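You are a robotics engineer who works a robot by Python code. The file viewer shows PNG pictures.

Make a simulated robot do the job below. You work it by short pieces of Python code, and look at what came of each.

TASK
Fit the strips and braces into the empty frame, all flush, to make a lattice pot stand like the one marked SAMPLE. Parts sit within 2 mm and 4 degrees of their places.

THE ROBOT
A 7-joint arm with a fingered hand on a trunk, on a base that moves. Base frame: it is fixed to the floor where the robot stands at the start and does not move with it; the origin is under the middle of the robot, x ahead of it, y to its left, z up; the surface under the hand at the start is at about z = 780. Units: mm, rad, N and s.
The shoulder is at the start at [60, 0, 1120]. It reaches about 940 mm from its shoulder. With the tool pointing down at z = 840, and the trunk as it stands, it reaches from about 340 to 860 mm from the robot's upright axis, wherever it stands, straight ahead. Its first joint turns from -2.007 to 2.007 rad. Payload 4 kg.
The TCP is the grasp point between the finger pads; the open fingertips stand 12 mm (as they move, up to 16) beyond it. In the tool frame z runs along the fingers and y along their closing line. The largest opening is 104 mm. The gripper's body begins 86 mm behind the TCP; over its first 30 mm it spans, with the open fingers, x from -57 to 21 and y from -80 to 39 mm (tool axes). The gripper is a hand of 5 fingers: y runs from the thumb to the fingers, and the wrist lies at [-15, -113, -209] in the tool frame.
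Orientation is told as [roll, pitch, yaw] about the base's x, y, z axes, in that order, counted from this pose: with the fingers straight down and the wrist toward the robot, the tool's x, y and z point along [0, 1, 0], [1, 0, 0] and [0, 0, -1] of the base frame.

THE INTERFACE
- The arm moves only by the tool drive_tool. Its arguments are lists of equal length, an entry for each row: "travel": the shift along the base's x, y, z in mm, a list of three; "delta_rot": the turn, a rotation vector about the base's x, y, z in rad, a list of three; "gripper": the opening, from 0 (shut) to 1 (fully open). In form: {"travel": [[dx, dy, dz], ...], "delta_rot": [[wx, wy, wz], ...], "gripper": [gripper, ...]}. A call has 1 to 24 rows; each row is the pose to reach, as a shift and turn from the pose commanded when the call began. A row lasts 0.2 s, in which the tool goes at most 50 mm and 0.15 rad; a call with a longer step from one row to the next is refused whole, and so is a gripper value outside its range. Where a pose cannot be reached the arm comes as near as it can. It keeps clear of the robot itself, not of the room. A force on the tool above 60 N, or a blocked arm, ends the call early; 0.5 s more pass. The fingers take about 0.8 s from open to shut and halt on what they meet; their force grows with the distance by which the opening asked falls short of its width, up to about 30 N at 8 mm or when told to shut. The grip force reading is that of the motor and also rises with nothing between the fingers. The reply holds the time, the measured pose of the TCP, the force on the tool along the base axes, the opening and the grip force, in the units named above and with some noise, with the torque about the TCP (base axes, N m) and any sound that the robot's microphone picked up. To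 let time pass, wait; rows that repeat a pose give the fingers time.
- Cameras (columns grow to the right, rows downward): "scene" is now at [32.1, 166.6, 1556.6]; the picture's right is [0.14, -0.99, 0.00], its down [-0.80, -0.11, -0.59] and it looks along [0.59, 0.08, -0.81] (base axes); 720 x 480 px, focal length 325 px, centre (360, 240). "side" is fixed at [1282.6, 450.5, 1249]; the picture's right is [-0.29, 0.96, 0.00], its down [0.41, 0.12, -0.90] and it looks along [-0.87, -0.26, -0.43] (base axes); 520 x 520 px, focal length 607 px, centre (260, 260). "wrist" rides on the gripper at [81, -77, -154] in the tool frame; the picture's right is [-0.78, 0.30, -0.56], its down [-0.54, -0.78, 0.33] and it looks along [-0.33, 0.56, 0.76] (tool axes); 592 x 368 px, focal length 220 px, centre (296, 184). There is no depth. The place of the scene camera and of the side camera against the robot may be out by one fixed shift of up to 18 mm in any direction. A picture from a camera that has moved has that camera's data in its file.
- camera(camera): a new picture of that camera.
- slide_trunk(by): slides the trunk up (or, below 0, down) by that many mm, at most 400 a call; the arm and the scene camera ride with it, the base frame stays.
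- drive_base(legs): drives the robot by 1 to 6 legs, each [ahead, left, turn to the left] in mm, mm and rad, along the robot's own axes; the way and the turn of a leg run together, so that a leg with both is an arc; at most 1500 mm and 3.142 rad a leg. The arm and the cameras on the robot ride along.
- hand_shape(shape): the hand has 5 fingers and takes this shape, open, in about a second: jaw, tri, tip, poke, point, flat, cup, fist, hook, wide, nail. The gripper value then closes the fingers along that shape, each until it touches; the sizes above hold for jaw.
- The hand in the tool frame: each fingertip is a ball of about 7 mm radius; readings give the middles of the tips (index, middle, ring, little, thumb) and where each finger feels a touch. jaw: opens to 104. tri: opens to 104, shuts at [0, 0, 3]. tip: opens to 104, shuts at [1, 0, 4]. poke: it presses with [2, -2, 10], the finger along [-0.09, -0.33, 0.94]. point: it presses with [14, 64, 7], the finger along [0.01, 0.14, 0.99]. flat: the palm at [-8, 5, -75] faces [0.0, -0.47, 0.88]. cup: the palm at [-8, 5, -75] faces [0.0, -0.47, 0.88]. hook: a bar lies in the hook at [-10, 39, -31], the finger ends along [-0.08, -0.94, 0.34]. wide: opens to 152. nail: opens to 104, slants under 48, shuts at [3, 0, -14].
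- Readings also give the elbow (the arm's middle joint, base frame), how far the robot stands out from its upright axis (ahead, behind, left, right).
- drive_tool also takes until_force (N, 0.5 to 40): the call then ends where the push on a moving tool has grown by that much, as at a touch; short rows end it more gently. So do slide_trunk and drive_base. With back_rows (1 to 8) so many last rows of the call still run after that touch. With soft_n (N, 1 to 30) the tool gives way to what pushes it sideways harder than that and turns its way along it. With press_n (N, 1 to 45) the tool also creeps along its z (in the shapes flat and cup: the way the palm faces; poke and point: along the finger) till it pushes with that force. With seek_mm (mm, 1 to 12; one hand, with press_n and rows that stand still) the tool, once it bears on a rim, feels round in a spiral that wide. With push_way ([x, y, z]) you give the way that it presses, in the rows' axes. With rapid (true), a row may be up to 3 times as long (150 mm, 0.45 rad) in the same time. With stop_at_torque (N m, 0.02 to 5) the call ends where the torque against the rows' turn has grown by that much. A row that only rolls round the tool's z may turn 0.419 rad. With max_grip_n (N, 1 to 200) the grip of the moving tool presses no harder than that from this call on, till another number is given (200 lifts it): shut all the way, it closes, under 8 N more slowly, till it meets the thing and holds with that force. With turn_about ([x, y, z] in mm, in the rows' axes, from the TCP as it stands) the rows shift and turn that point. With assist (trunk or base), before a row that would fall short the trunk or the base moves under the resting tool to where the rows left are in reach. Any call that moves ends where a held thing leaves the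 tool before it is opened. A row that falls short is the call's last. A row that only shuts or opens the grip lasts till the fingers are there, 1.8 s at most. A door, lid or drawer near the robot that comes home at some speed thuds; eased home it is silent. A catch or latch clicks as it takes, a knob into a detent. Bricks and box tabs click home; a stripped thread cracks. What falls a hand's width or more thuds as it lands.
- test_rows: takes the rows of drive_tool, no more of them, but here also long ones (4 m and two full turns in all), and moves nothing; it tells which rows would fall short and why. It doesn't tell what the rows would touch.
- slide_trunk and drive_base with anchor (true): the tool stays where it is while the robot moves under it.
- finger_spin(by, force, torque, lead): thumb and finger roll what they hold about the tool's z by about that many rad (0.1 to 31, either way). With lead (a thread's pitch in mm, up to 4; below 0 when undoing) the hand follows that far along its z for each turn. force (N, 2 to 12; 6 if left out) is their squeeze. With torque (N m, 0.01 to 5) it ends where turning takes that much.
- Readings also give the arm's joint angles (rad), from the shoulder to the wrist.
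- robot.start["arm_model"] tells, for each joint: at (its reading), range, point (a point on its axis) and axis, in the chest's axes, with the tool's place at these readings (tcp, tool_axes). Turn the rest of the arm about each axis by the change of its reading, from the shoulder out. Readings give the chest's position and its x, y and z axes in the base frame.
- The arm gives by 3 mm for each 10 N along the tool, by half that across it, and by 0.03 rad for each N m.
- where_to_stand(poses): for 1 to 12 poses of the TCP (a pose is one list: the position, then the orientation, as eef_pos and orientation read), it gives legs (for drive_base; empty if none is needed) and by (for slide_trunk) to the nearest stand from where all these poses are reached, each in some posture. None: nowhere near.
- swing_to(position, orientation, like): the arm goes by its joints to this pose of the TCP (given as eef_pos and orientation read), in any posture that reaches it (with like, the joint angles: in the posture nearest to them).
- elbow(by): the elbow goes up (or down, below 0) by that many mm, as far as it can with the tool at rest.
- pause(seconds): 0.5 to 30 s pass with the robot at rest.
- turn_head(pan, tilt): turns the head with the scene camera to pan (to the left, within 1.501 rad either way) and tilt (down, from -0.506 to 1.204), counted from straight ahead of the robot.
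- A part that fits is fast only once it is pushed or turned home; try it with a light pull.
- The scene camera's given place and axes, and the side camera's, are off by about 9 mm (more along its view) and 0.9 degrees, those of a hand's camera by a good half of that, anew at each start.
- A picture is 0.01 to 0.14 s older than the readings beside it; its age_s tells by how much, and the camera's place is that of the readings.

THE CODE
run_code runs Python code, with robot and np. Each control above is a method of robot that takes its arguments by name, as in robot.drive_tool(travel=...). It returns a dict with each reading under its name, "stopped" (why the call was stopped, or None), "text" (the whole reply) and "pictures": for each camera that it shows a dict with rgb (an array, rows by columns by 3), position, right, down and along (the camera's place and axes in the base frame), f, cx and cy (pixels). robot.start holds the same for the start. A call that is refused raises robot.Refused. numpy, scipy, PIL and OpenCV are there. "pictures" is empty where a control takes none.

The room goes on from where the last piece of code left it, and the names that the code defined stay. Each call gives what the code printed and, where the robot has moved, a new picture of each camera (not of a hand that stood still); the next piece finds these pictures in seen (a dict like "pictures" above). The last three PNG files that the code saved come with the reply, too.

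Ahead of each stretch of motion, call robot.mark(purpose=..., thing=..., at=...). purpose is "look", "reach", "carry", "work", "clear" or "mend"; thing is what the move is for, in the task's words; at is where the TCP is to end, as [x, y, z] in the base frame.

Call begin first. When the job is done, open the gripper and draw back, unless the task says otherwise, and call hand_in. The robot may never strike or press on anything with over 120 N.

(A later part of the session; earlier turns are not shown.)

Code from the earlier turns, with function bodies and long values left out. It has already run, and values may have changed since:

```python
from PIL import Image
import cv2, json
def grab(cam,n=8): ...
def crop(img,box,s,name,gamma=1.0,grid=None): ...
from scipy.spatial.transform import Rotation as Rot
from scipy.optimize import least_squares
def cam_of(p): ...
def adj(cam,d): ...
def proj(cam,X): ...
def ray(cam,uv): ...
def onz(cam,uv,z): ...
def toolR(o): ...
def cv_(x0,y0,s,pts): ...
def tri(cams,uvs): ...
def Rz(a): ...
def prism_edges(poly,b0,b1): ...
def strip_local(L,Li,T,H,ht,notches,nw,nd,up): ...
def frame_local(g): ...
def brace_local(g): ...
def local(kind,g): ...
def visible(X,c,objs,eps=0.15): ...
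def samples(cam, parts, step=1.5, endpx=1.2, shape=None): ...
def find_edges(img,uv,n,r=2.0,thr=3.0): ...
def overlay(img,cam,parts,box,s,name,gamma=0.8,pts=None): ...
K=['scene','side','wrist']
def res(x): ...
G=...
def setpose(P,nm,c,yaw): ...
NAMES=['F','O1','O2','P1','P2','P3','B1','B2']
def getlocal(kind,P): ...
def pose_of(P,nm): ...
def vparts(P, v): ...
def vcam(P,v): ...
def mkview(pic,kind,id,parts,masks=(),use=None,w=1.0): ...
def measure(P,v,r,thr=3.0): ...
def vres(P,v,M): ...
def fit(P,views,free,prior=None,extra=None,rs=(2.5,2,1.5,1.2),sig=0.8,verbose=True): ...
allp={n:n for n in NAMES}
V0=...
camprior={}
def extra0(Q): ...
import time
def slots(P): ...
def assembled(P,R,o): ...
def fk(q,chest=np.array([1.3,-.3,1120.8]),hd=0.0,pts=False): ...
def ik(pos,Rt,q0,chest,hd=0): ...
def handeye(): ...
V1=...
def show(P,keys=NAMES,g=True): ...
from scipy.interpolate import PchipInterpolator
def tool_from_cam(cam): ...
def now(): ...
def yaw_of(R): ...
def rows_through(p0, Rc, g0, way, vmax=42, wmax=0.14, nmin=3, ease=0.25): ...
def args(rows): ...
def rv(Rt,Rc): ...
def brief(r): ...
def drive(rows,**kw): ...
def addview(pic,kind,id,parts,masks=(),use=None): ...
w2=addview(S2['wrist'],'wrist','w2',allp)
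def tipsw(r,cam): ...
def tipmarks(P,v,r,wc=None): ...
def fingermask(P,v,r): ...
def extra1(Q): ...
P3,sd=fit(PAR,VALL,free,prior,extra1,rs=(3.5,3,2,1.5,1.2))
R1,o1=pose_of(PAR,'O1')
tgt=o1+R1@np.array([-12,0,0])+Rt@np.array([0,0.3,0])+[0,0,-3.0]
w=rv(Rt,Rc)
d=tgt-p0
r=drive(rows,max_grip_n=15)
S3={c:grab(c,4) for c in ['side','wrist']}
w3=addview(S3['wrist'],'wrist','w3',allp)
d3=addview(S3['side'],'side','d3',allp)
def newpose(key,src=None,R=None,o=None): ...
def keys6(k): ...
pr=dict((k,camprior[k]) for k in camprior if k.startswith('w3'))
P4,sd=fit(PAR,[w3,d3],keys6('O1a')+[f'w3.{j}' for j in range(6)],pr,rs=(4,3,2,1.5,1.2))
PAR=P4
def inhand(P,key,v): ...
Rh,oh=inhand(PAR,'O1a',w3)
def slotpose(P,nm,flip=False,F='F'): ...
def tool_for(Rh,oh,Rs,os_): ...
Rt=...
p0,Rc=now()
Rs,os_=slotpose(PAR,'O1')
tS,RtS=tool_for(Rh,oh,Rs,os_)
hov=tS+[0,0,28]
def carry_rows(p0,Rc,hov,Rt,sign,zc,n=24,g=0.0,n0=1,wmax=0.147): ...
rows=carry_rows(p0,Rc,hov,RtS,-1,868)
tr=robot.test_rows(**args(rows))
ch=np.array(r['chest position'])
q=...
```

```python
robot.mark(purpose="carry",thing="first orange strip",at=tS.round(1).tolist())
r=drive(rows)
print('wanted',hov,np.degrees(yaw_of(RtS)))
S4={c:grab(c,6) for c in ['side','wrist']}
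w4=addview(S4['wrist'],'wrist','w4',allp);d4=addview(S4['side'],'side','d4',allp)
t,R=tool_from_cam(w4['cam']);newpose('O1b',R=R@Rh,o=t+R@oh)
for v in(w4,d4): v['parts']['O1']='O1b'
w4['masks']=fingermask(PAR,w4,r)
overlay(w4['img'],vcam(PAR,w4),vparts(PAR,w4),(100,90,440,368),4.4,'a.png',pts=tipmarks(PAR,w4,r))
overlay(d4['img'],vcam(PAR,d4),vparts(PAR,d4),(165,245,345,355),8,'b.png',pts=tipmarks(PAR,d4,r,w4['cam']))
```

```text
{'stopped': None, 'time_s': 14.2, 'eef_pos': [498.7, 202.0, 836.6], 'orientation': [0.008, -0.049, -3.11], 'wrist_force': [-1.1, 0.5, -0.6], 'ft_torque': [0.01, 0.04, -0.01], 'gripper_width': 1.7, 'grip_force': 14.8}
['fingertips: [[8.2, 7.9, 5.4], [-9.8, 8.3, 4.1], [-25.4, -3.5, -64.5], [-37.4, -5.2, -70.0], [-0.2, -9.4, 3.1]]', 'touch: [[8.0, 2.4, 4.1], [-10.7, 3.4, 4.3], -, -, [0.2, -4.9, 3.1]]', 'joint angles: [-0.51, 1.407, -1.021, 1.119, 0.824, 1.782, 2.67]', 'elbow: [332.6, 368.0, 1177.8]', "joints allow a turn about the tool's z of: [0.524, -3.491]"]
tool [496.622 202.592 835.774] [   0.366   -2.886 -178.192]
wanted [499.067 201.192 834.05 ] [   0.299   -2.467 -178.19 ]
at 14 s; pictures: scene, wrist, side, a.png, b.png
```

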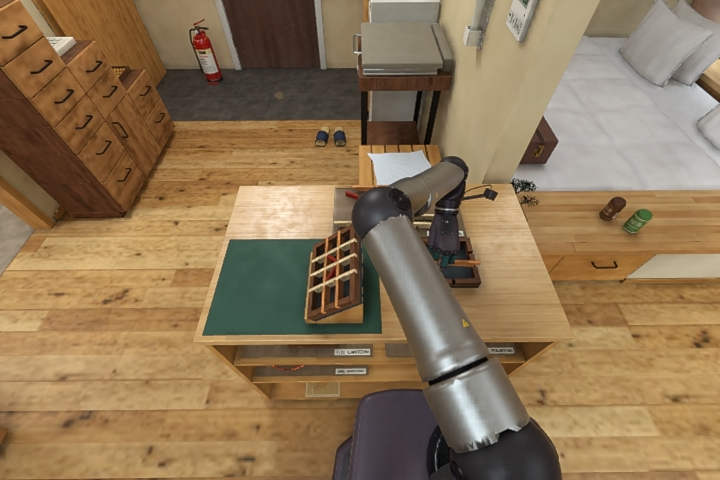

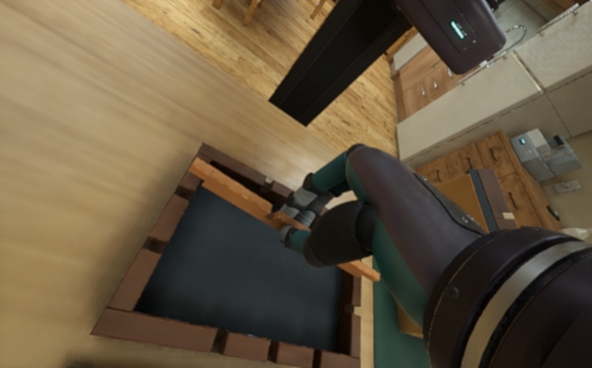

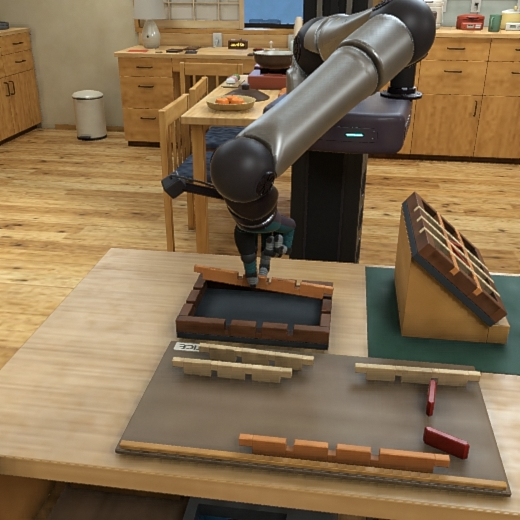

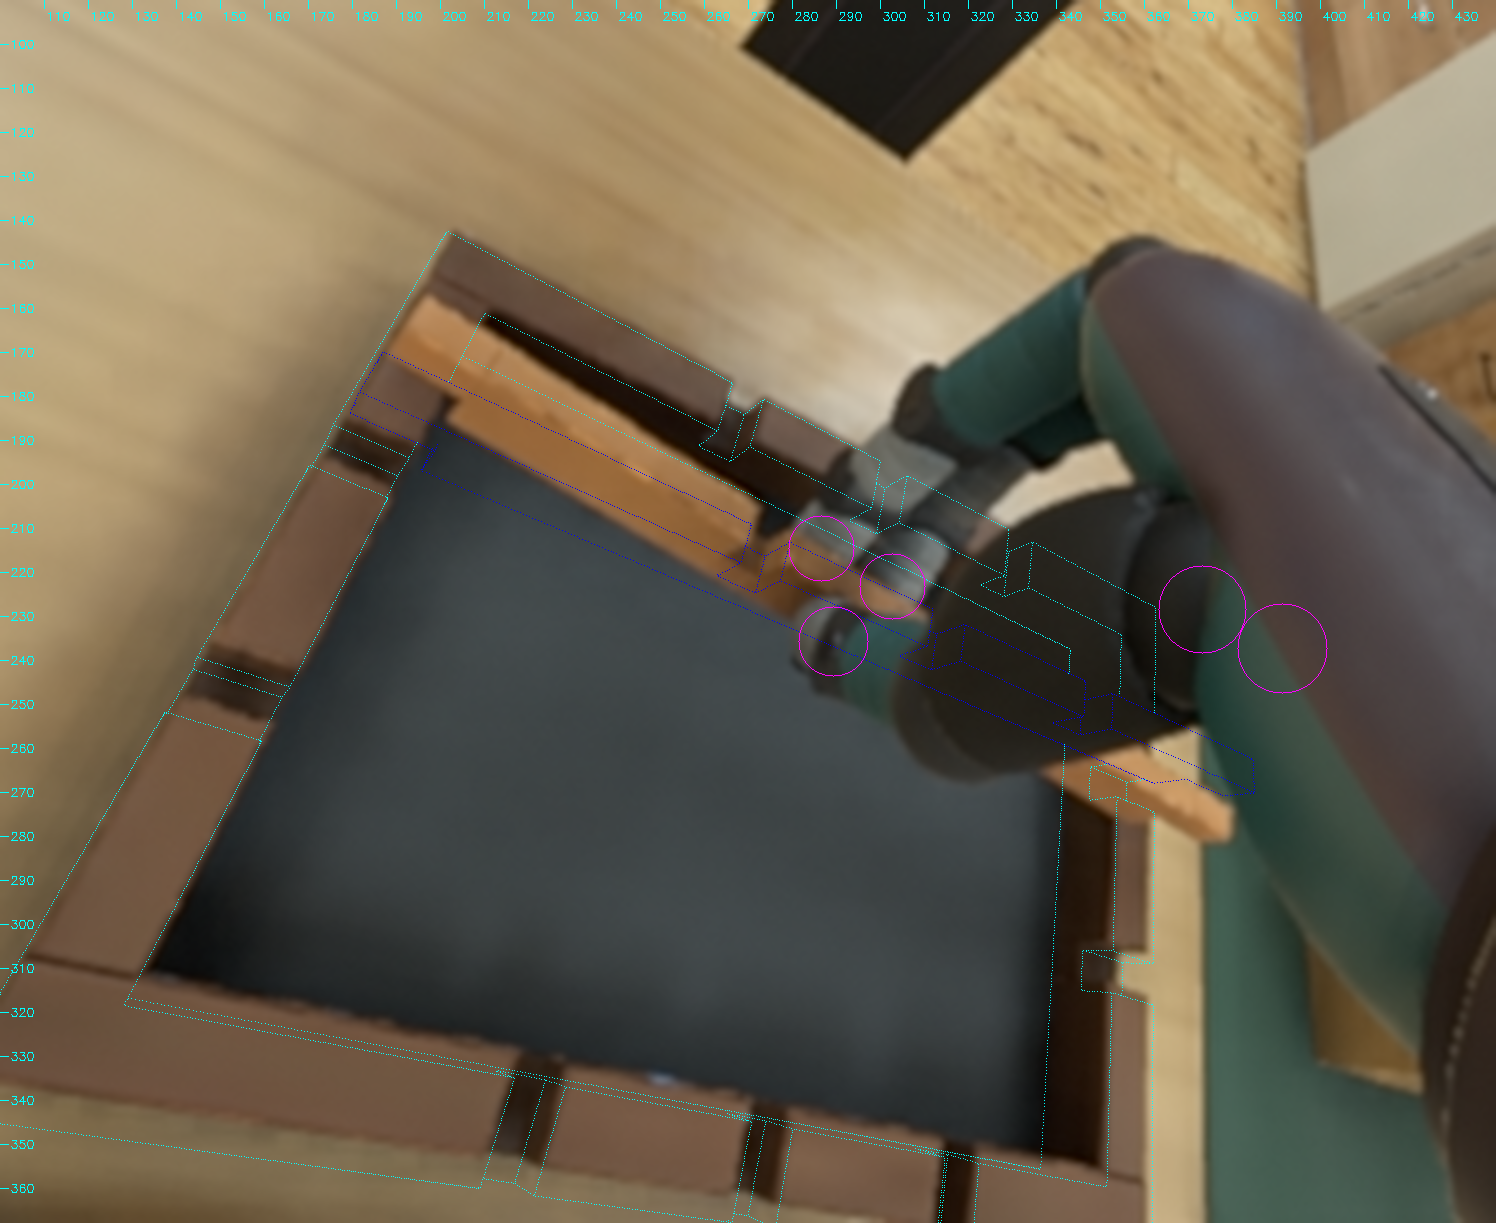

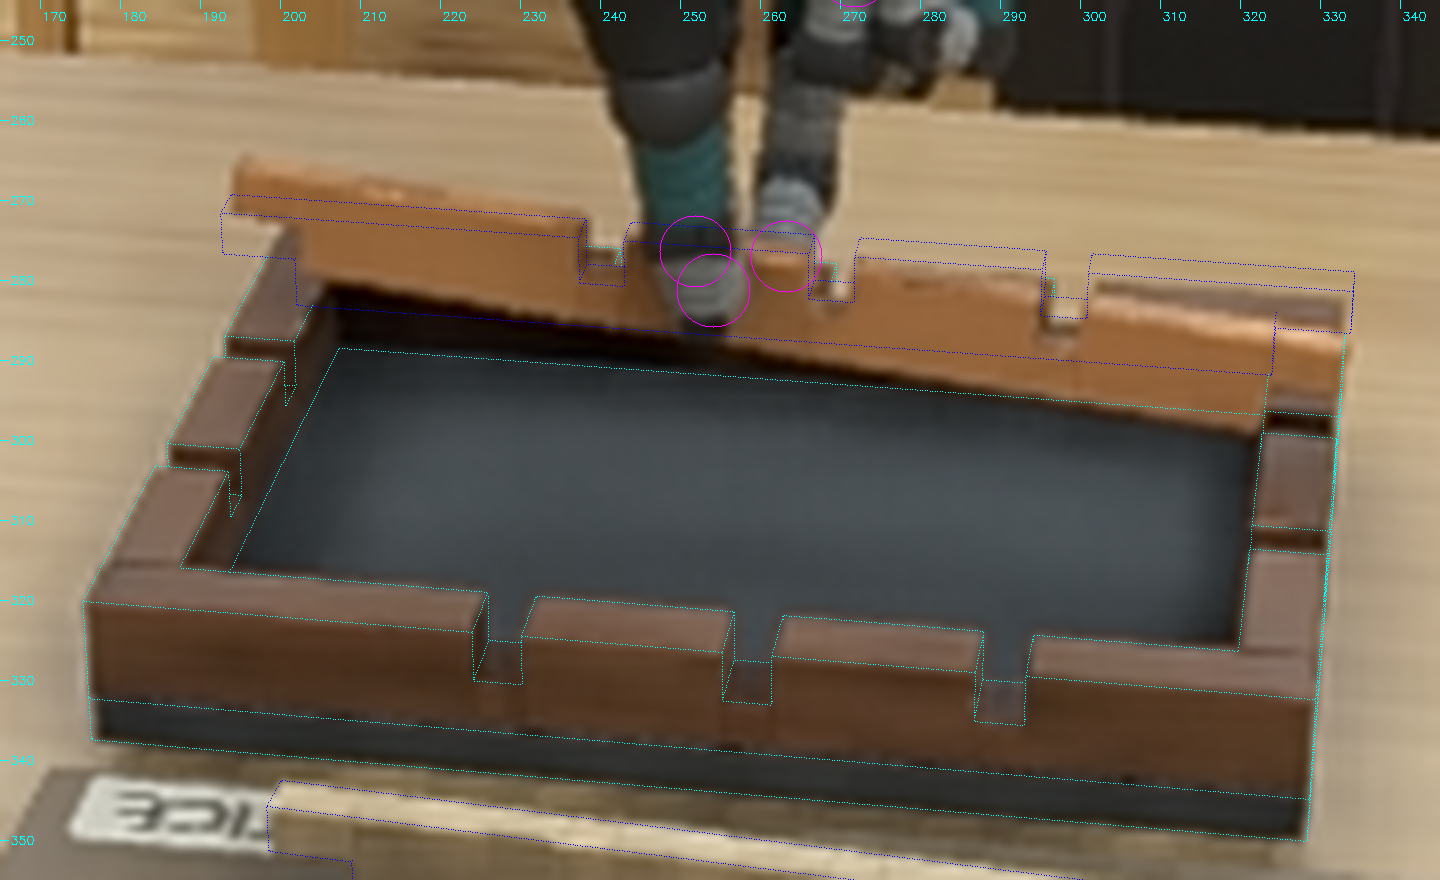

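```python
def pts_init(key,obs,P=None):
    # obs: list of (view, local xyz, uv)
    ks=keys6(key)
    def f(x):
        Q=dict(PAR);Q.update(zip(ks,x));R,o=pose_of(Q,key)
        return np.concatenate([proj(vcam(Q,v),R@np.array(l)+o)[0]-np.array(uv) for v,l,uv in obs]+[np.array(x[4:6])*3])
    s=least_squares(f,[PAR[k] for k in ks],x_scale=[1,1,1,.01,.01,.01]);PAR.update(zip(ks,s.x));print('init res',s.fun.round(1))
pr={f'w4.{j}':(0,3 if j<3 else .02) for j in range(6)}
w4['use']=['F'];d4['use']=['O1']
P5,sd=fit(PAR,[w4],[f'w4.{j}' for j in range(6)],pr,rs=(6,5,4,3,2,1.5))
print([round(P5[f'w4.{j}'],4) for j in range(6)]);PAR=P5
h=PAR['OL']/2;hi=PAR['OLi']/2
c4=lambda p:cv_(100,90,4.4,[p])[0];c5=lambda p:cv_(165,245,8,[p])[0]
pts_init('O1b',[(w4,(-h,4,0),c4((428,294))),(w4,(-h,-4,-9),c4((388,358))),(w4,(-hi,-4,-19),c4((445,425))),(w4,(h,-4,-9),c4((1230,842))),(w4,(h,4,0),c4((1233,798))),
   (d4,(-h,4,0),c5((243,155))),(d4,(-h,-4,-9),c5((233,215))),(d4,(hi,-4,-19),c5((1258,432))),(d4,(h,-4,0),c5((1348,347))),(d4,(-hi,-4,-19),c5((300,278)))])
show(PAR,['O1b'],False)
w4['use']=None;d4['masks']=[[(238,245),(272,245),(270,275),(260,277),(260,289),(247,289),(243,270)]]
VALL=V0+V1+[w2,w3,d3,w4,d4]
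for k in camprior:
    if k[0]=='w' and k[1].isdigit(): camprior[k]=(0,0.5 if int(k[-1])<3 else 0.002)
free=[k for k in PAR if k not in('BE','BK','bt')]
prior=dict(camprior);prior.update({k:(PAR[k],3) for k in G})
t0=time.time();P6,sd=fit(PAR,VALL,free,prior,extra1,rs=(2.5,2,1.5,1.2));print(time.time()-t0)
show(P6,NAMES+['O1a','O1b'])
for k in ['w1','w2','w3','w4']: print(k,np.array([P6[f'{k}.{j}'] for j in range(6)]))
overlay(w4['img'],vcam(P6,w4),vparts(P6,w4),(80,130,400,368),4.6,'a.png',pts=tipmarks(P6,w4,r))
overlay(d4['img'],vcam(P6,d4),vparts(P6,d4),(165,245,345,355),8,'b.png',pts=tipmarks(P6,d4,r,w4['cam']))
print(inhand(P6,'O1b',w4))
```

```text
n 1116 mad 0.257 prior chi2 2.5
[np.float64(0.9476), np.float64(2.6888), np.float64(-3.5996), np.float64(0.0066), np.float64(-0.0037), np.float64(-0.0015)]
init res [ 0.5  0.4  0.1 -0.7 -0.2  1.  -4.2  0.2  1.2  0.8  0.7  0.5 -0.  -0.1  0.3 -2.   0.  -2.2 -0.  -0.5 -0.6  0.1]
O1b [497.52, 214.18, 840.04] 92.76 [-10.79, 1.88]
n 12634 mad 0.203 prior chi2 59.0
29.55766010284424
{'L': 215.76, 'W': 151.96, 't': 13.78, 'H': 19.98, 'nw': 8.74, 'nd': 9.99, 'bt': 8.5, 'a0': 10.06, 'p': 44.04, 'b0': -0.19, 'q': 44.06, 'OL': 215.28, 'OLi': 187.02, 'PL': 152.14, 'PLi': 123.82, 'T': 8.02, 'SH': 18.62, 'ht': 9.0, 'snw': 8.66, 'snd': 9.6, 'pb0': -0.16, 'BL': 48.85, 'BT': 6.64, 'BH': 19.41, 'BC': 3.78, 'BE': 0.2, 'BK': 1.2}
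F [519.45, 215.19, 809.64] 98.1 [0.0, 0.0]
O1 [735.88, 329.62, 807.53] -99.92 [0.0, 0.0]
O2 [793.56, 385.7, 807.53] -81.98 [0.0, 0.0]
P1 [649.48, 248.75, 807.54] 94.18 [0.0, 0.0]
P2 [686.34, 228.46, 807.53] 96.99 [0.0, 0.0]
P3 [629.14, 452.48, 807.54] 99.39 [0.0, 0.0]
B1 [670.78, 472.31, 808.29] -1.41 [0.0, 0.0]
B2 [744.96, 489.03, 808.28] 71.39 [0.0, 0.0]
O1a [735.99, 329.34, 808.02] -93.78 [-3.17, 0.06]
O1b [498.03, 213.84, 840.18] 91.44 [-2.68, 0.8]
scene [  0.022   3.062 -17.894   0.01    0.005   0.004]
side [-11.017   3.532   1.069   0.01    0.007  -0.002]
wrist [ 0.984 -0.268 -8.417  0.005  0.005  0.004]
w1 [-0.31   0.405 -0.158 -0.002 -0.002  0.001]
w2 [-0.105  0.36   0.777 -0.002  0.001  0.002]
w3 [ 0.187 -0.237 -0.767 -0.001  0.001  0.002]
w4 [ 0.341  0.427 -0.912  0.003 -0.002 -0.003]
(array([[-1.   , -0.007, -0.008],
       [-0.008,  0.995,  0.097],
       [ 0.007,  0.097, -0.995]]), array([-11.173,  -1.537,  -4.557]))
at 14 s; pictures: a.png, b.png
```

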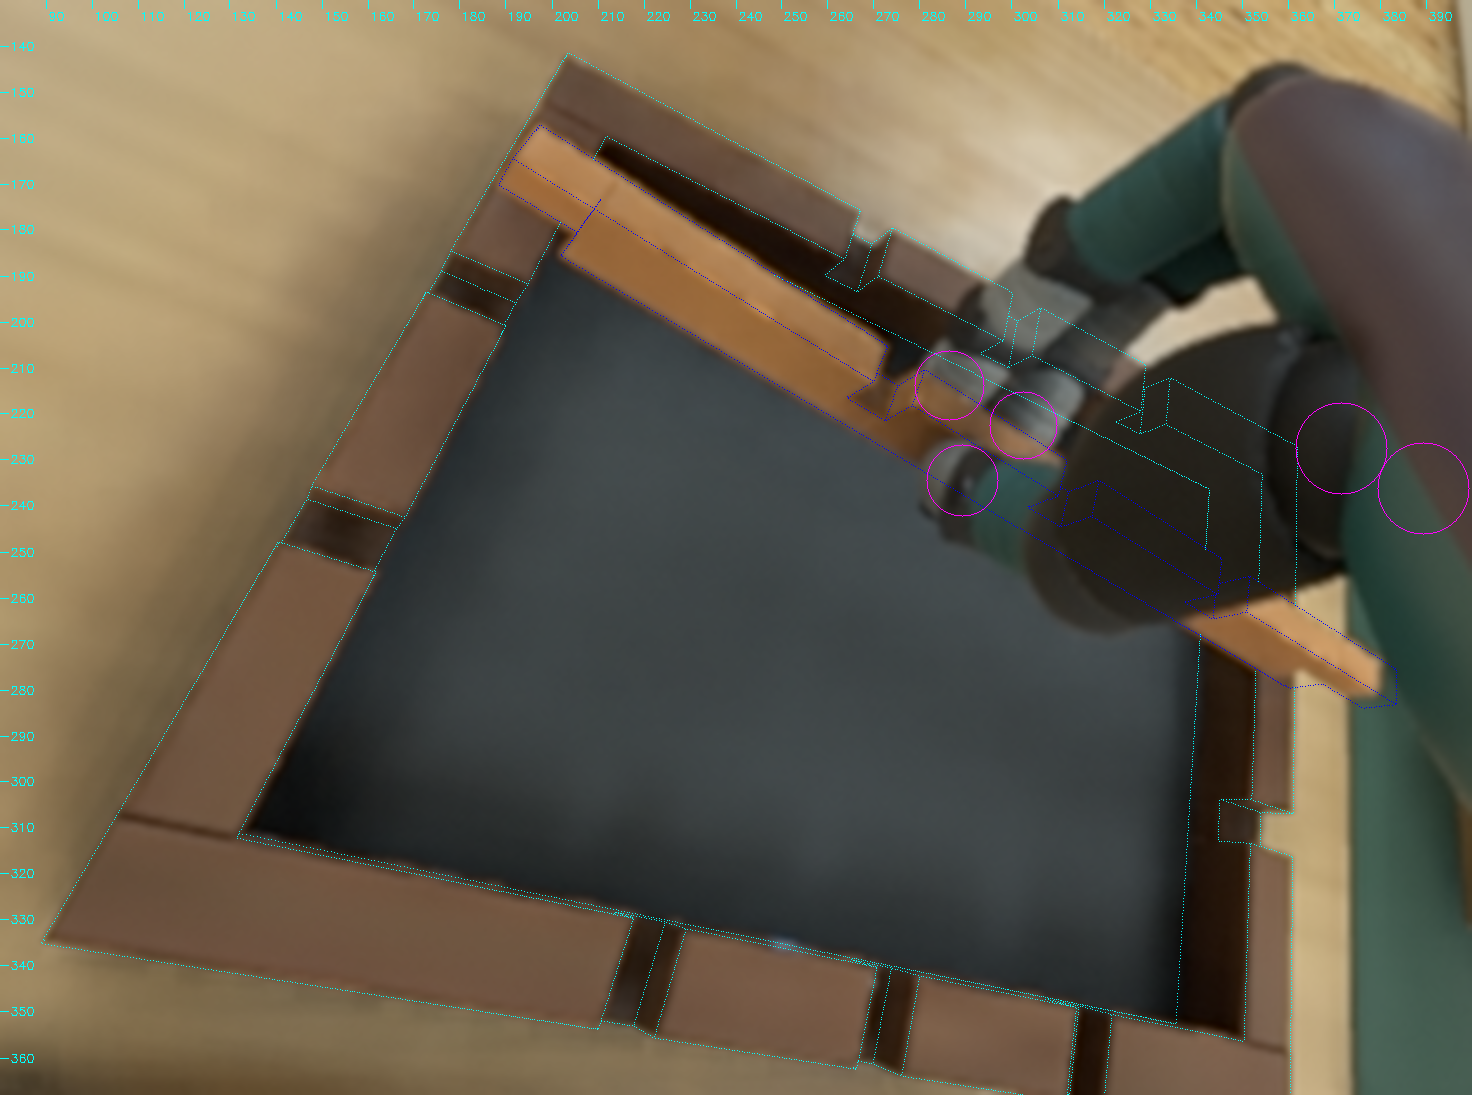

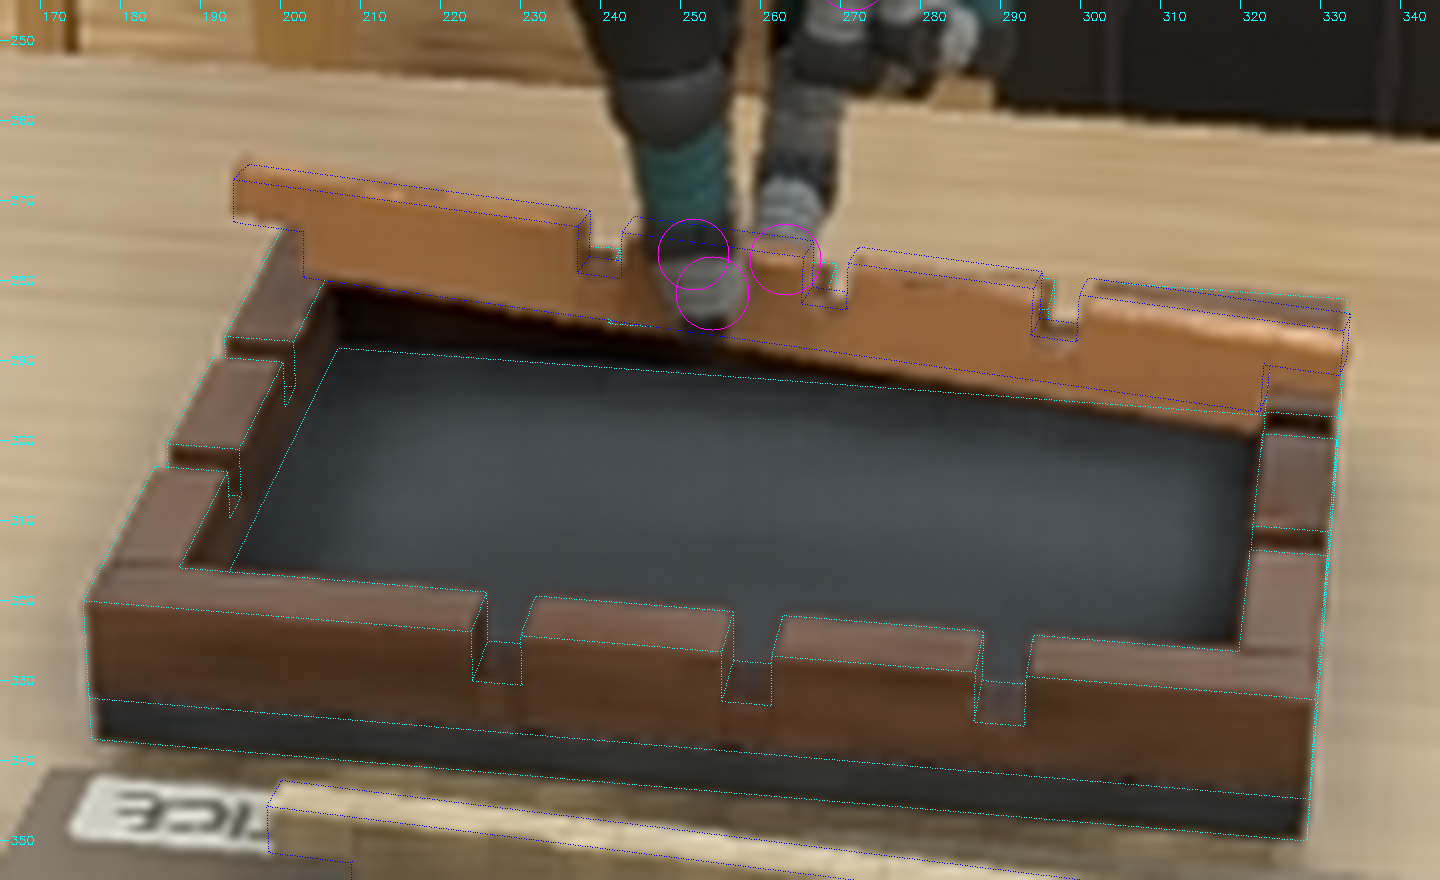

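```python
def proj(cam,X):
    Y=(np.atleast_2d(X)-cam['c'])@cam['R']
    x=Y[:,:2]/Y[:,2:3];k=cam.get('k1',0)
    if k: x=x*(1+k*np.minimum((x**2).sum(1,keepdims=True),4))
    return np.array([cam['cx'],cam['cy']])+cam['f']*x
def vcam(P,v):
    c=adj(v['cam'],[P[f"{v['kind']}.{j}"] for j in range(6)])
    if v['id']+'.0' in P: c=adj(c,[P[f"{v['id']}.{j}"] for j in range(6)])
    c['f']=c['f']*(1+P.get(v['kind']+'_f',0)/100);c['k1']=P.get(v['kind']+'_k',0)/100
    return c
PAR=P6
for k in K: PAR[k+'_f']=0.0;PAR[k+'_k']=0.0
obs4=[(w4,(-h,4,0),c4((428,294))),(w4,(-h,-4,-9),c4((388,358))),(w4,(-hi,-4,-19),c4((445,425))),(w4,(h,-4,-9),c4((1212,845))),(w4,(h,4,0),c4((1233,808))),
   (d4,(-h,4,0),c5((243,155))),(d4,(-h,-4,-9),c5((233,215))),(d4,(hi,-4,-19),c5((1258,432))),(d4,(h,-4,0),c5((1348,350))),(d4,(-hi,-4,-19),c5((300,278)))]
pts_init('O1b',obs4);show(PAR,['O1b'],False)
free=[k for k in PAR if k not in('BE','BK','bt')]
prior=dict(camprior);prior.update({k:(PAR[k],3) for k in G});prior.update({k+s:(0,3) for k in K for s in('_f','_k')})
P7,sd=fit(PAR,VALL,free,prior,extra1,rs=(1.6,1.4,1.2,1.2))
show(P7,NAMES+['O1a','O1b']);print({k+s:(round(P7[k+s],2),round(sd[k+s],2)) for k in K for s in('_f','_k')})
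for k in ['w1','w2','w3','w4']: print(k,np.array([P7[f'{k}.{j}'] for j in range(6)]))
overlay(w4['img'],vcam(P7,w4),vparts(P7,w4),(165,140,395,300),6.5,'a.png',pts=tipmarks(P7,w4,r))
overlay(d4['img'],vcam(P7,d4),vparts(P7,d4),(185,255,345,315),9.5,'b.png')
crop(d4['img'],(185,255,345,315),9.5,'c.png',0.8)
print(inhand(P7,'O1b',w4))
```

```text
init res [ 0.3  0.7 -0.  -0.5  0.1  0.4 -1.7  0.3  0.3  0.1  0.5  0.3 -0.1 -0.  -0.1 -0.9 -0.4 -1.1 -0.  -0.5 -0.3  0.1]
O1b [497.72, 214.06, 839.64] 92.5 [-5.3, 2.34]
n 12650 mad 0.2 prior chi2 54.3
{'L': 215.68, 'W': 151.9, 't': 13.77, 'H': 19.98, 'nw': 8.72, 'nd': 10.03, 'bt': 8.5, 'a0': 10.03, 'p': 44.03, 'b0': -0.2, 'q': 44.04, 'OL': 215.46, 'OLi': 186.85, 'PL': 152.08, 'PLi': 123.89, 'T': 8.03, 'SH': 18.62, 'ht': 8.99, 'snw': 8.66, 'snd': 9.63, 'pb0': -0.16, 'BL': 48.71, 'BT': 6.63, 'BH': 19.43, 'BC': 3.65, 'BE': 0.2, 'BK': 1.2}
F [519.52, 215.16, 809.64] 98.11 [0.0, 0.0]
O1 [735.92, 329.55, 807.54] -99.88 [0.0, 0.0]
O2 [793.63, 385.64, 807.54] -81.92 [0.0, 0.0]
P1 [649.54, 248.7, 807.55] 94.21 [0.0, 0.0]
P2 [686.4, 228.4, 807.54] 97.01 [0.0, 0.0]
P3 [629.13, 452.38, 807.56] 99.4 [0.0, 0.0]
B1 [670.76, 472.22, 808.32] -1.33 [0.0, 0.0]
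B2 [744.88, 488.91, 808.32] 71.39 [0.0, 0.0]
O1a [736.02, 329.26, 808.01] -93.76 [-3.18, 0.06]
O1b [497.04, 214.03, 837.95] 92.59 [-2.46, 2.9]
scene [-0.328  1.466 -7.87   0.009  0.005  0.004]
side [-11.074   2.823  -5.29    0.009   0.007  -0.002]
wrist [ 0.997 -0.195 -8.612  0.005  0.005  0.004]
{'scene_f': (np.float64(-1.18), np.float64(0.77)), 'scene_k': (np.float64(0.94), np.float64(1.49)), 'side_f': (np.float64(0.69), np.float64(0.4)), 'side_k': (np.float64(1.86), np.float64(0.93)), 'wrist_f': (np.float64(0.02), np.float64(0.15)), 'wrist_k': (np.float64(0.09), np.float64(0.08))}
w1 [-0.31   0.425 -0.086 -0.002 -0.001  0.001]
w2 [-0.089  0.364  0.747 -0.002  0.001  0.002]
w3 [ 0.179 -0.245 -0.748 -0.001  0.002  0.002]
w4 [ 0.284  0.446 -0.818  0.002 -0.002 -0.002]
(array([[-0.999,  0.014, -0.044],
       [ 0.01 ,  0.996,  0.094],
       [ 0.045,  0.093, -0.995]]), array([-11.4  ,  -0.669,  -2.289]))
at 14 s; pictures: a.png, b.png, c.png
```

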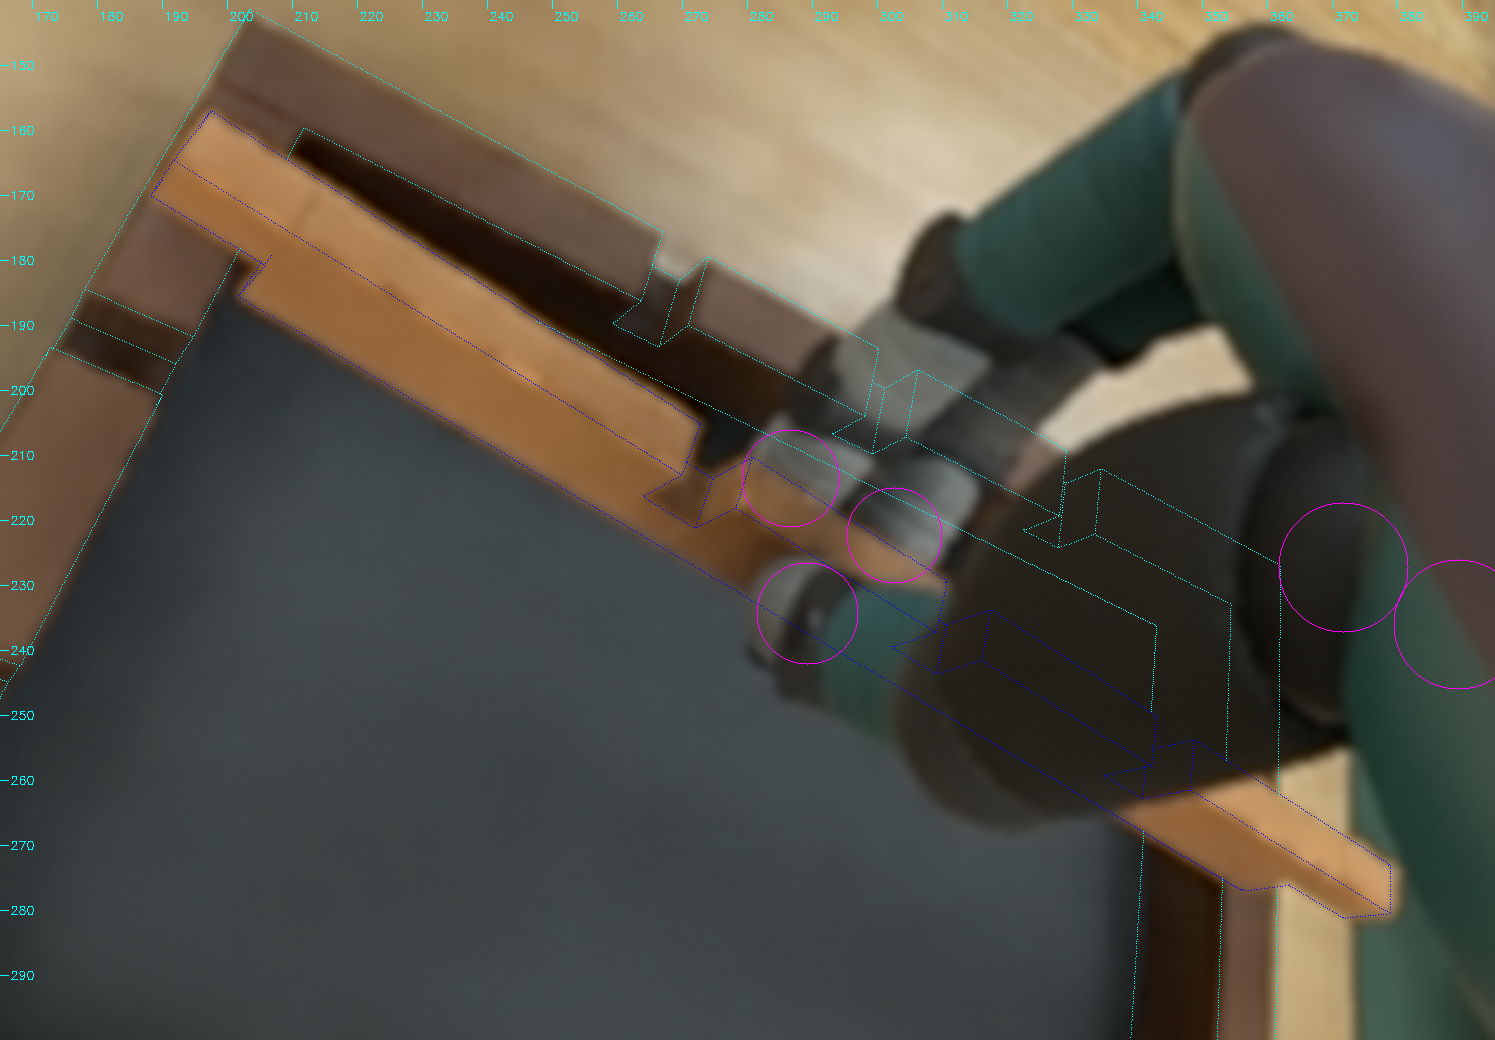

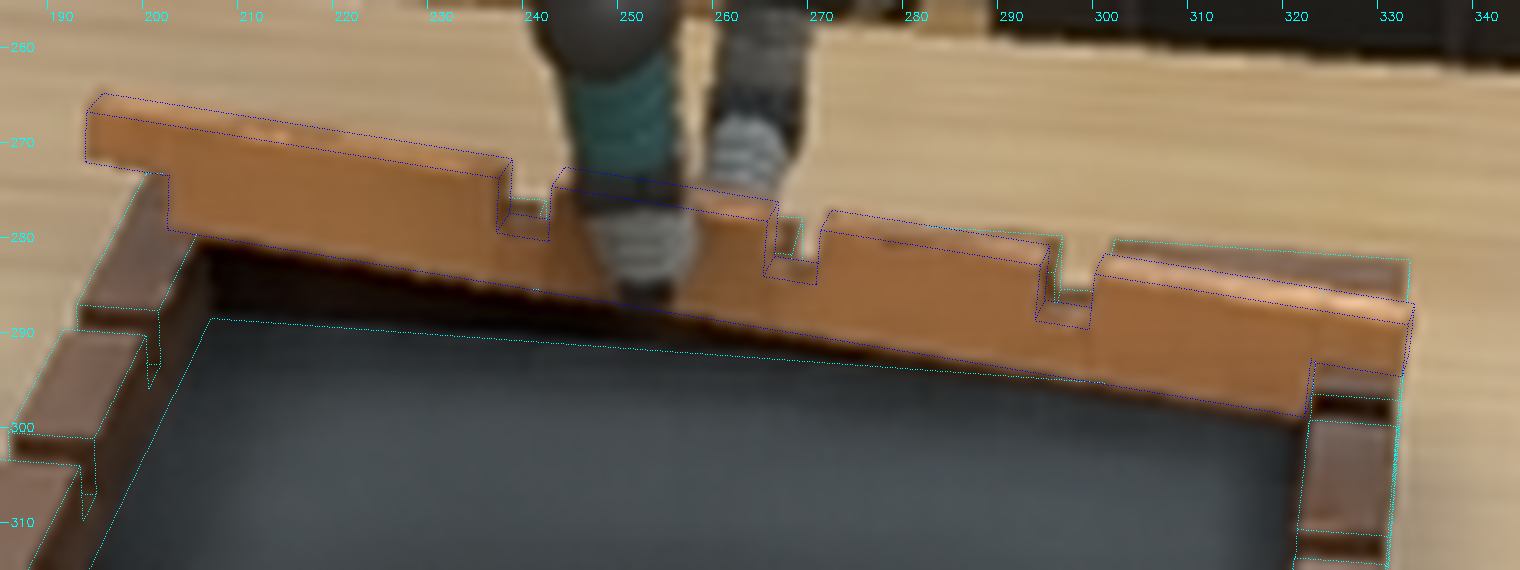

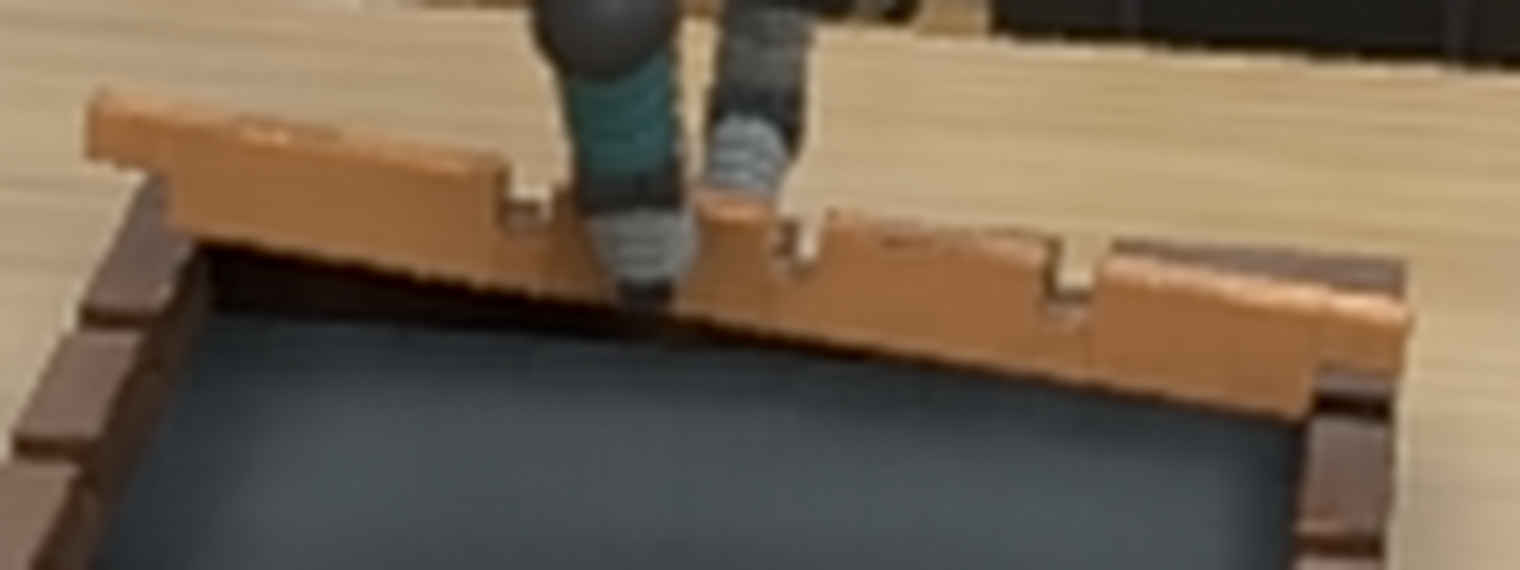

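```python
PAR=dict(P7)
for k in K: PAR[k+'_f']=0.0;PAR[k+'_k']=0.0
PAR.update(L=216,W=152,p=44,q=44,a0=10,b0=0,pb0=0,H=20,T=8,side_f=0.0)
PAR['side.2']+=6;PAR['scene.2']-=10
free=[k for k in PAR if k not in('BE','BK','bt','L','W','p','q','a0','b0','pb0','H','T') and not k.endswith(('_f','_k'))]
for k in camprior:
    if k[0]=='w' and k[1].isdigit(): camprior[k]=(0,0.7 if int(k[-1])<3 else 0.003)
prior=dict(camprior);prior.update({k:(PAR[k],3) for k in G})
PAR,sd=fit(PAR,VALL,free,prior,extra1,rs=(2,1.5,1.2,1.2))
show(PAR,NAMES+['O1b'])
def true_tool(P,v):
    c=v['cam']
    c=adj(c,[P[f"{v['id']}.{j}"] for j in range(6)])
    return tool_from_cam(c)
def rel(P,key,Rs,os_):
    R,o=pose_of(P,key);d=Rs.T@(o-os_);w=np.degrees(Rot.from_matrix(Rs.T@R).as_rotvec())
    print(key,'along,across,up',d.round(2),'roll,pitch,yaw deg',w.round(2));return d,w
def correction(P,key,v,Rs,os_):
    R,o=pose_of(P,key);t,Rt=true_tool(P,v);Rd=Rs@R.T
    return os_+Rd@(t-o)-t,Rot.from_matrix(Rd).as_rotvec()
Rs,os_=slotpose(PAR,'O1');rel(PAR,'O1b',Rs,os_)
d,w=correction(PAR,'O1b',w4,Rs,os_+[0,0,22.5]);print(d,np.degrees(w))
rows=[np.r_[d*[.5,.5,.1],w*.5,0],np.r_[d*[.9,.9,.5],w*.9,0],np.r_[d,w,0]]
r=drive(rows)
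```

```text
n 12637 mad 0.203 prior chi2 49.3
{'L': 216.0, 'W': 152.0, 't': 13.81, 'H': 20.0, 'nw': 8.7, 'nd': 10.06, 'bt': 8.5, 'a0': 10.0, 'p': 44.0, 'b0': 0.0, 'q': 44.0, 'OL': 215.59, 'OLi': 186.91, 'PL': 152.11, 'PLi': 123.88, 'T': 8.0, 'SH': 18.67, 'ht': 9.02, 'snw': 8.72, 'snd': 9.63, 'pb0': 0.0, 'BL': 48.85, 'BT': 6.64, 'BH': 19.44, 'BC': 3.75, 'BE': 0.2, 'BK': 1.2}
F [519.61, 215.18, 809.54] 98.13 [0.0, 0.0]
O1 [736.0, 329.58, 807.43] -99.92 [0.0, 0.0]
O2 [793.73, 385.67, 807.44] -82.0 [0.0, 0.0]
P1 [649.59, 248.76, 807.44] 94.18 [0.0, 0.0]
P2 [686.46, 228.46, 807.43] 96.98 [0.0, 0.0]
P3 [629.29, 452.47, 807.44] 99.37 [0.0, 0.0]
B1 [670.91, 472.4, 808.18] -1.42 [0.0, 0.0]
B2 [745.16, 489.12, 808.17] 71.38 [0.0, 0.0]
O1b [496.94, 213.97, 837.81] 92.58 [-2.55, 2.89]
scene [  0.238   2.575 -18.145   0.01    0.005   0.004]
side [-11.17    3.351   0.597   0.01    0.007  -0.002]
wrist [ 1.09  -0.476 -8.255  0.005  0.005  0.004]
O1b along,across,up [ 2.01  0.61 28.27] roll,pitch,yaw deg [-2.41  3.01 -5.54]
[ 1.944 -1.735 -6.358] [2.644 2.811 5.543]
{'stopped': None, 'time_s': 15.3, 'eef_pos': [501.4, 199.5, 829.6], 'orientation': [-0.041, -0.095, -3.012], 'wrist_force': [0.3, -0.3, 0.0], 'ft_torque': [0.0, 0.0, -0.02], 'gripper_width': 1.5, 'grip_force': 14.9}
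['fingertips: [[7.9, 8.0, 3.6], [-8.8, 7.8, 4.3], [-25.4, -3.5, -64.5], [-37.4, -5.2, -70.0], [-0.2, -9.4, 3.1]]', 'touch: [[8.5, 2.9, 3.5], [-8.4, 2.8, 4.1], -, -, [-0.1, -5.6, 3.1]]', 'joint angles: [-0.48, 1.431, -0.998, 1.059, 0.784, 1.81, 2.587]', 'elbow: [342.1, 359.8, 1172.6]', "joints allow a turn about the tool's z of: [0.524, -6.283]"]
tool [500.574 200.524 829.579] [  -2.347   -5.455 -172.632]
at 15 s; pictures: scene, wrist, side
```

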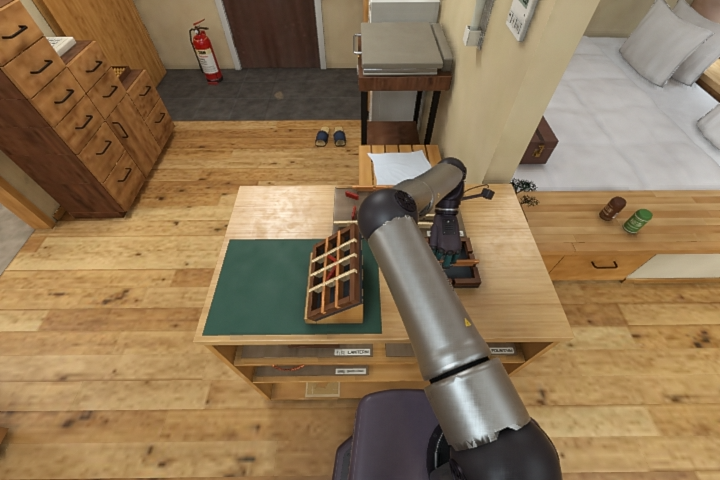

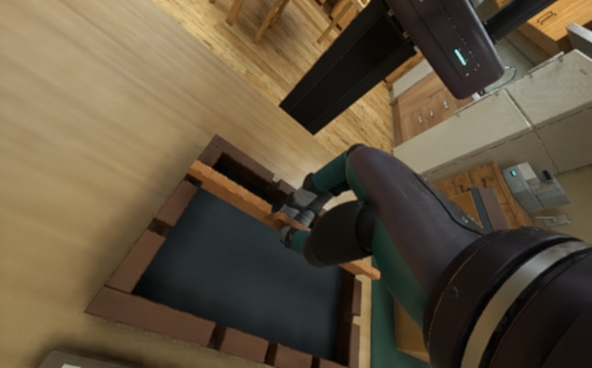

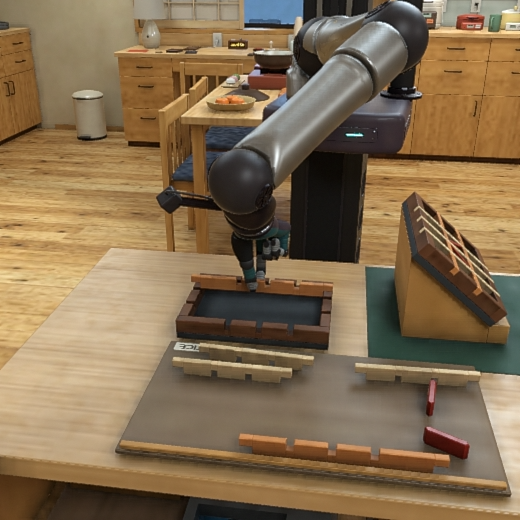

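```python
CNT=[10]
STATE={n:n for n in NAMES}
def look(nm,prevkey,prevw,r,Rs,os_,use=None,n=6,rs=(3,2.5,2,1.5,1.2),pic=True,init=None,held=True,sidemask=True):
    CNT[0]+=1;i=CNT[0];key=f'{nm}h{i}'
    S={c:grab(c,n) for c in ['side','wrist']}
    parts=dict(STATE);parts[nm]=key
    w=addview(S['wrist'],'wrist',f'w{i}',parts);d=addview(S['side'],'side',f'd{i}',parts)
    for j in range(6): PAR[f'w{i}.{j}']=PAR[f"{prevw['id']}.{j}"]
    w['masks']=fingermask(PAR,w,r);w['r']=r
    circ=lambda u,rad:[u+rad*np.array([np.cos(a),np.sin(a)]) for a in np.linspace(0,6.28,12)]
    m=tipmarks(PAR,d,r,w['cam'])
    if sidemask:
        d['masks']=[cv2.convexHull(np.array(circ(u,rad+2)+circ(u+[0,-35],rad+7),np.float32))[:,0].tolist() for u,rad in m]
    pr={f'w{i}.{j}':(0,1.2 if j<3 else .005) for j in range(6)};wk=list(pr)
    others=[k for k in (use or parts) if k!=nm]
    if init is not None: newpose(key,R=init[0],o=init[1])
    elif held:
        t0,R0_=true_tool(PAR,prevw);t1,R1_=true_tool(PAR,w);Ro,o=pose_of(PAR,prevkey);Rd=R1_@R0_.T
        newpose(key,R=Rd@Ro,o=t1+Rd@(o-t0))
    else: newpose(key,prevkey)
    w['use']=others
    P,_=fit(PAR,[w],wk,pr,rs=(4,3,2,1.5),verbose=False);PAR.update(P)
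    if init is None and held:
        t1,R1_=true_tool(PAR,w);Rd=R1_@R0_.T;newpose(key,R=Rd@Ro,o=t1+Rd@(o-t0))
    print('predicted',end=' ');rel(PAR,key,Rs,os_)
    w['use']=others+[nm];d['use']=[nm]
    P,sd=fit(PAR,[w,d],wk+keys6(key),pr,rs=rs);PAR.update(P)
    print('measured',end=' ');rel(PAR,key,Rs,os_);print('sd',np.array([sd[k] for k in keys6(key)])*[1,1,1,57,57,57],'viewcorr',np.array([PAR[k] for k in wk]))
    if pic: pics(w,d,nm)
    return key,w,d
def pics(w,d,nm):
    for v,name,pad in((w,'a.png',28),(d,'b.png',14)):
        c=vcam(PAR,v);ps=vparts(PAR,v);E,B,R,o=ps[nm];uv=proj(c,E.reshape(-1,3)@R.T+o)
        lo=np.maximum(uv.min(0)-pad,0).astype(int);hi_=np.minimum(uv.max(0)+pad,v['img'].shape[1::-1]).astype(int)
        box=(lo[0],lo[1],hi_[0],hi_[1]);s=min(1300/(box[2]-box[0]),(950 if v is w else 600)/(box[3]-box[1]),12)
        a=overlay(v['img'],c,ps,box,s,None)
        if v is w: Image.fromarray(a).save('a.png');crop(v['img'],box,s,'c.png',0.7)
        else: Image.fromarray(np.vstack([a,crop(v['img'],box,s,None,0.8)])).save(name)
key,wv,dv=look('O1','O1b',w4,r,Rs,os_,use=['F'])
```

```text
predicted O1h11 along,across,up [-0.05 -0.16 22.54] roll,pitch,yaw deg [ 0.13  0.14 -0.44]
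n 1427 mad 0.193 prior chi2 0.9
measured O1h11 along,across,up [-0.03 -0.05 22.46] roll,pitch,yaw deg [0.51 0.29 0.74]
sd [0.188 0.158 0.162 0.13  0.477 0.132] viewcorr [ 0.681 -0.701  0.235  0.002  0.     0.001]
at 15 s; pictures: a.png, c.png, b.png
```

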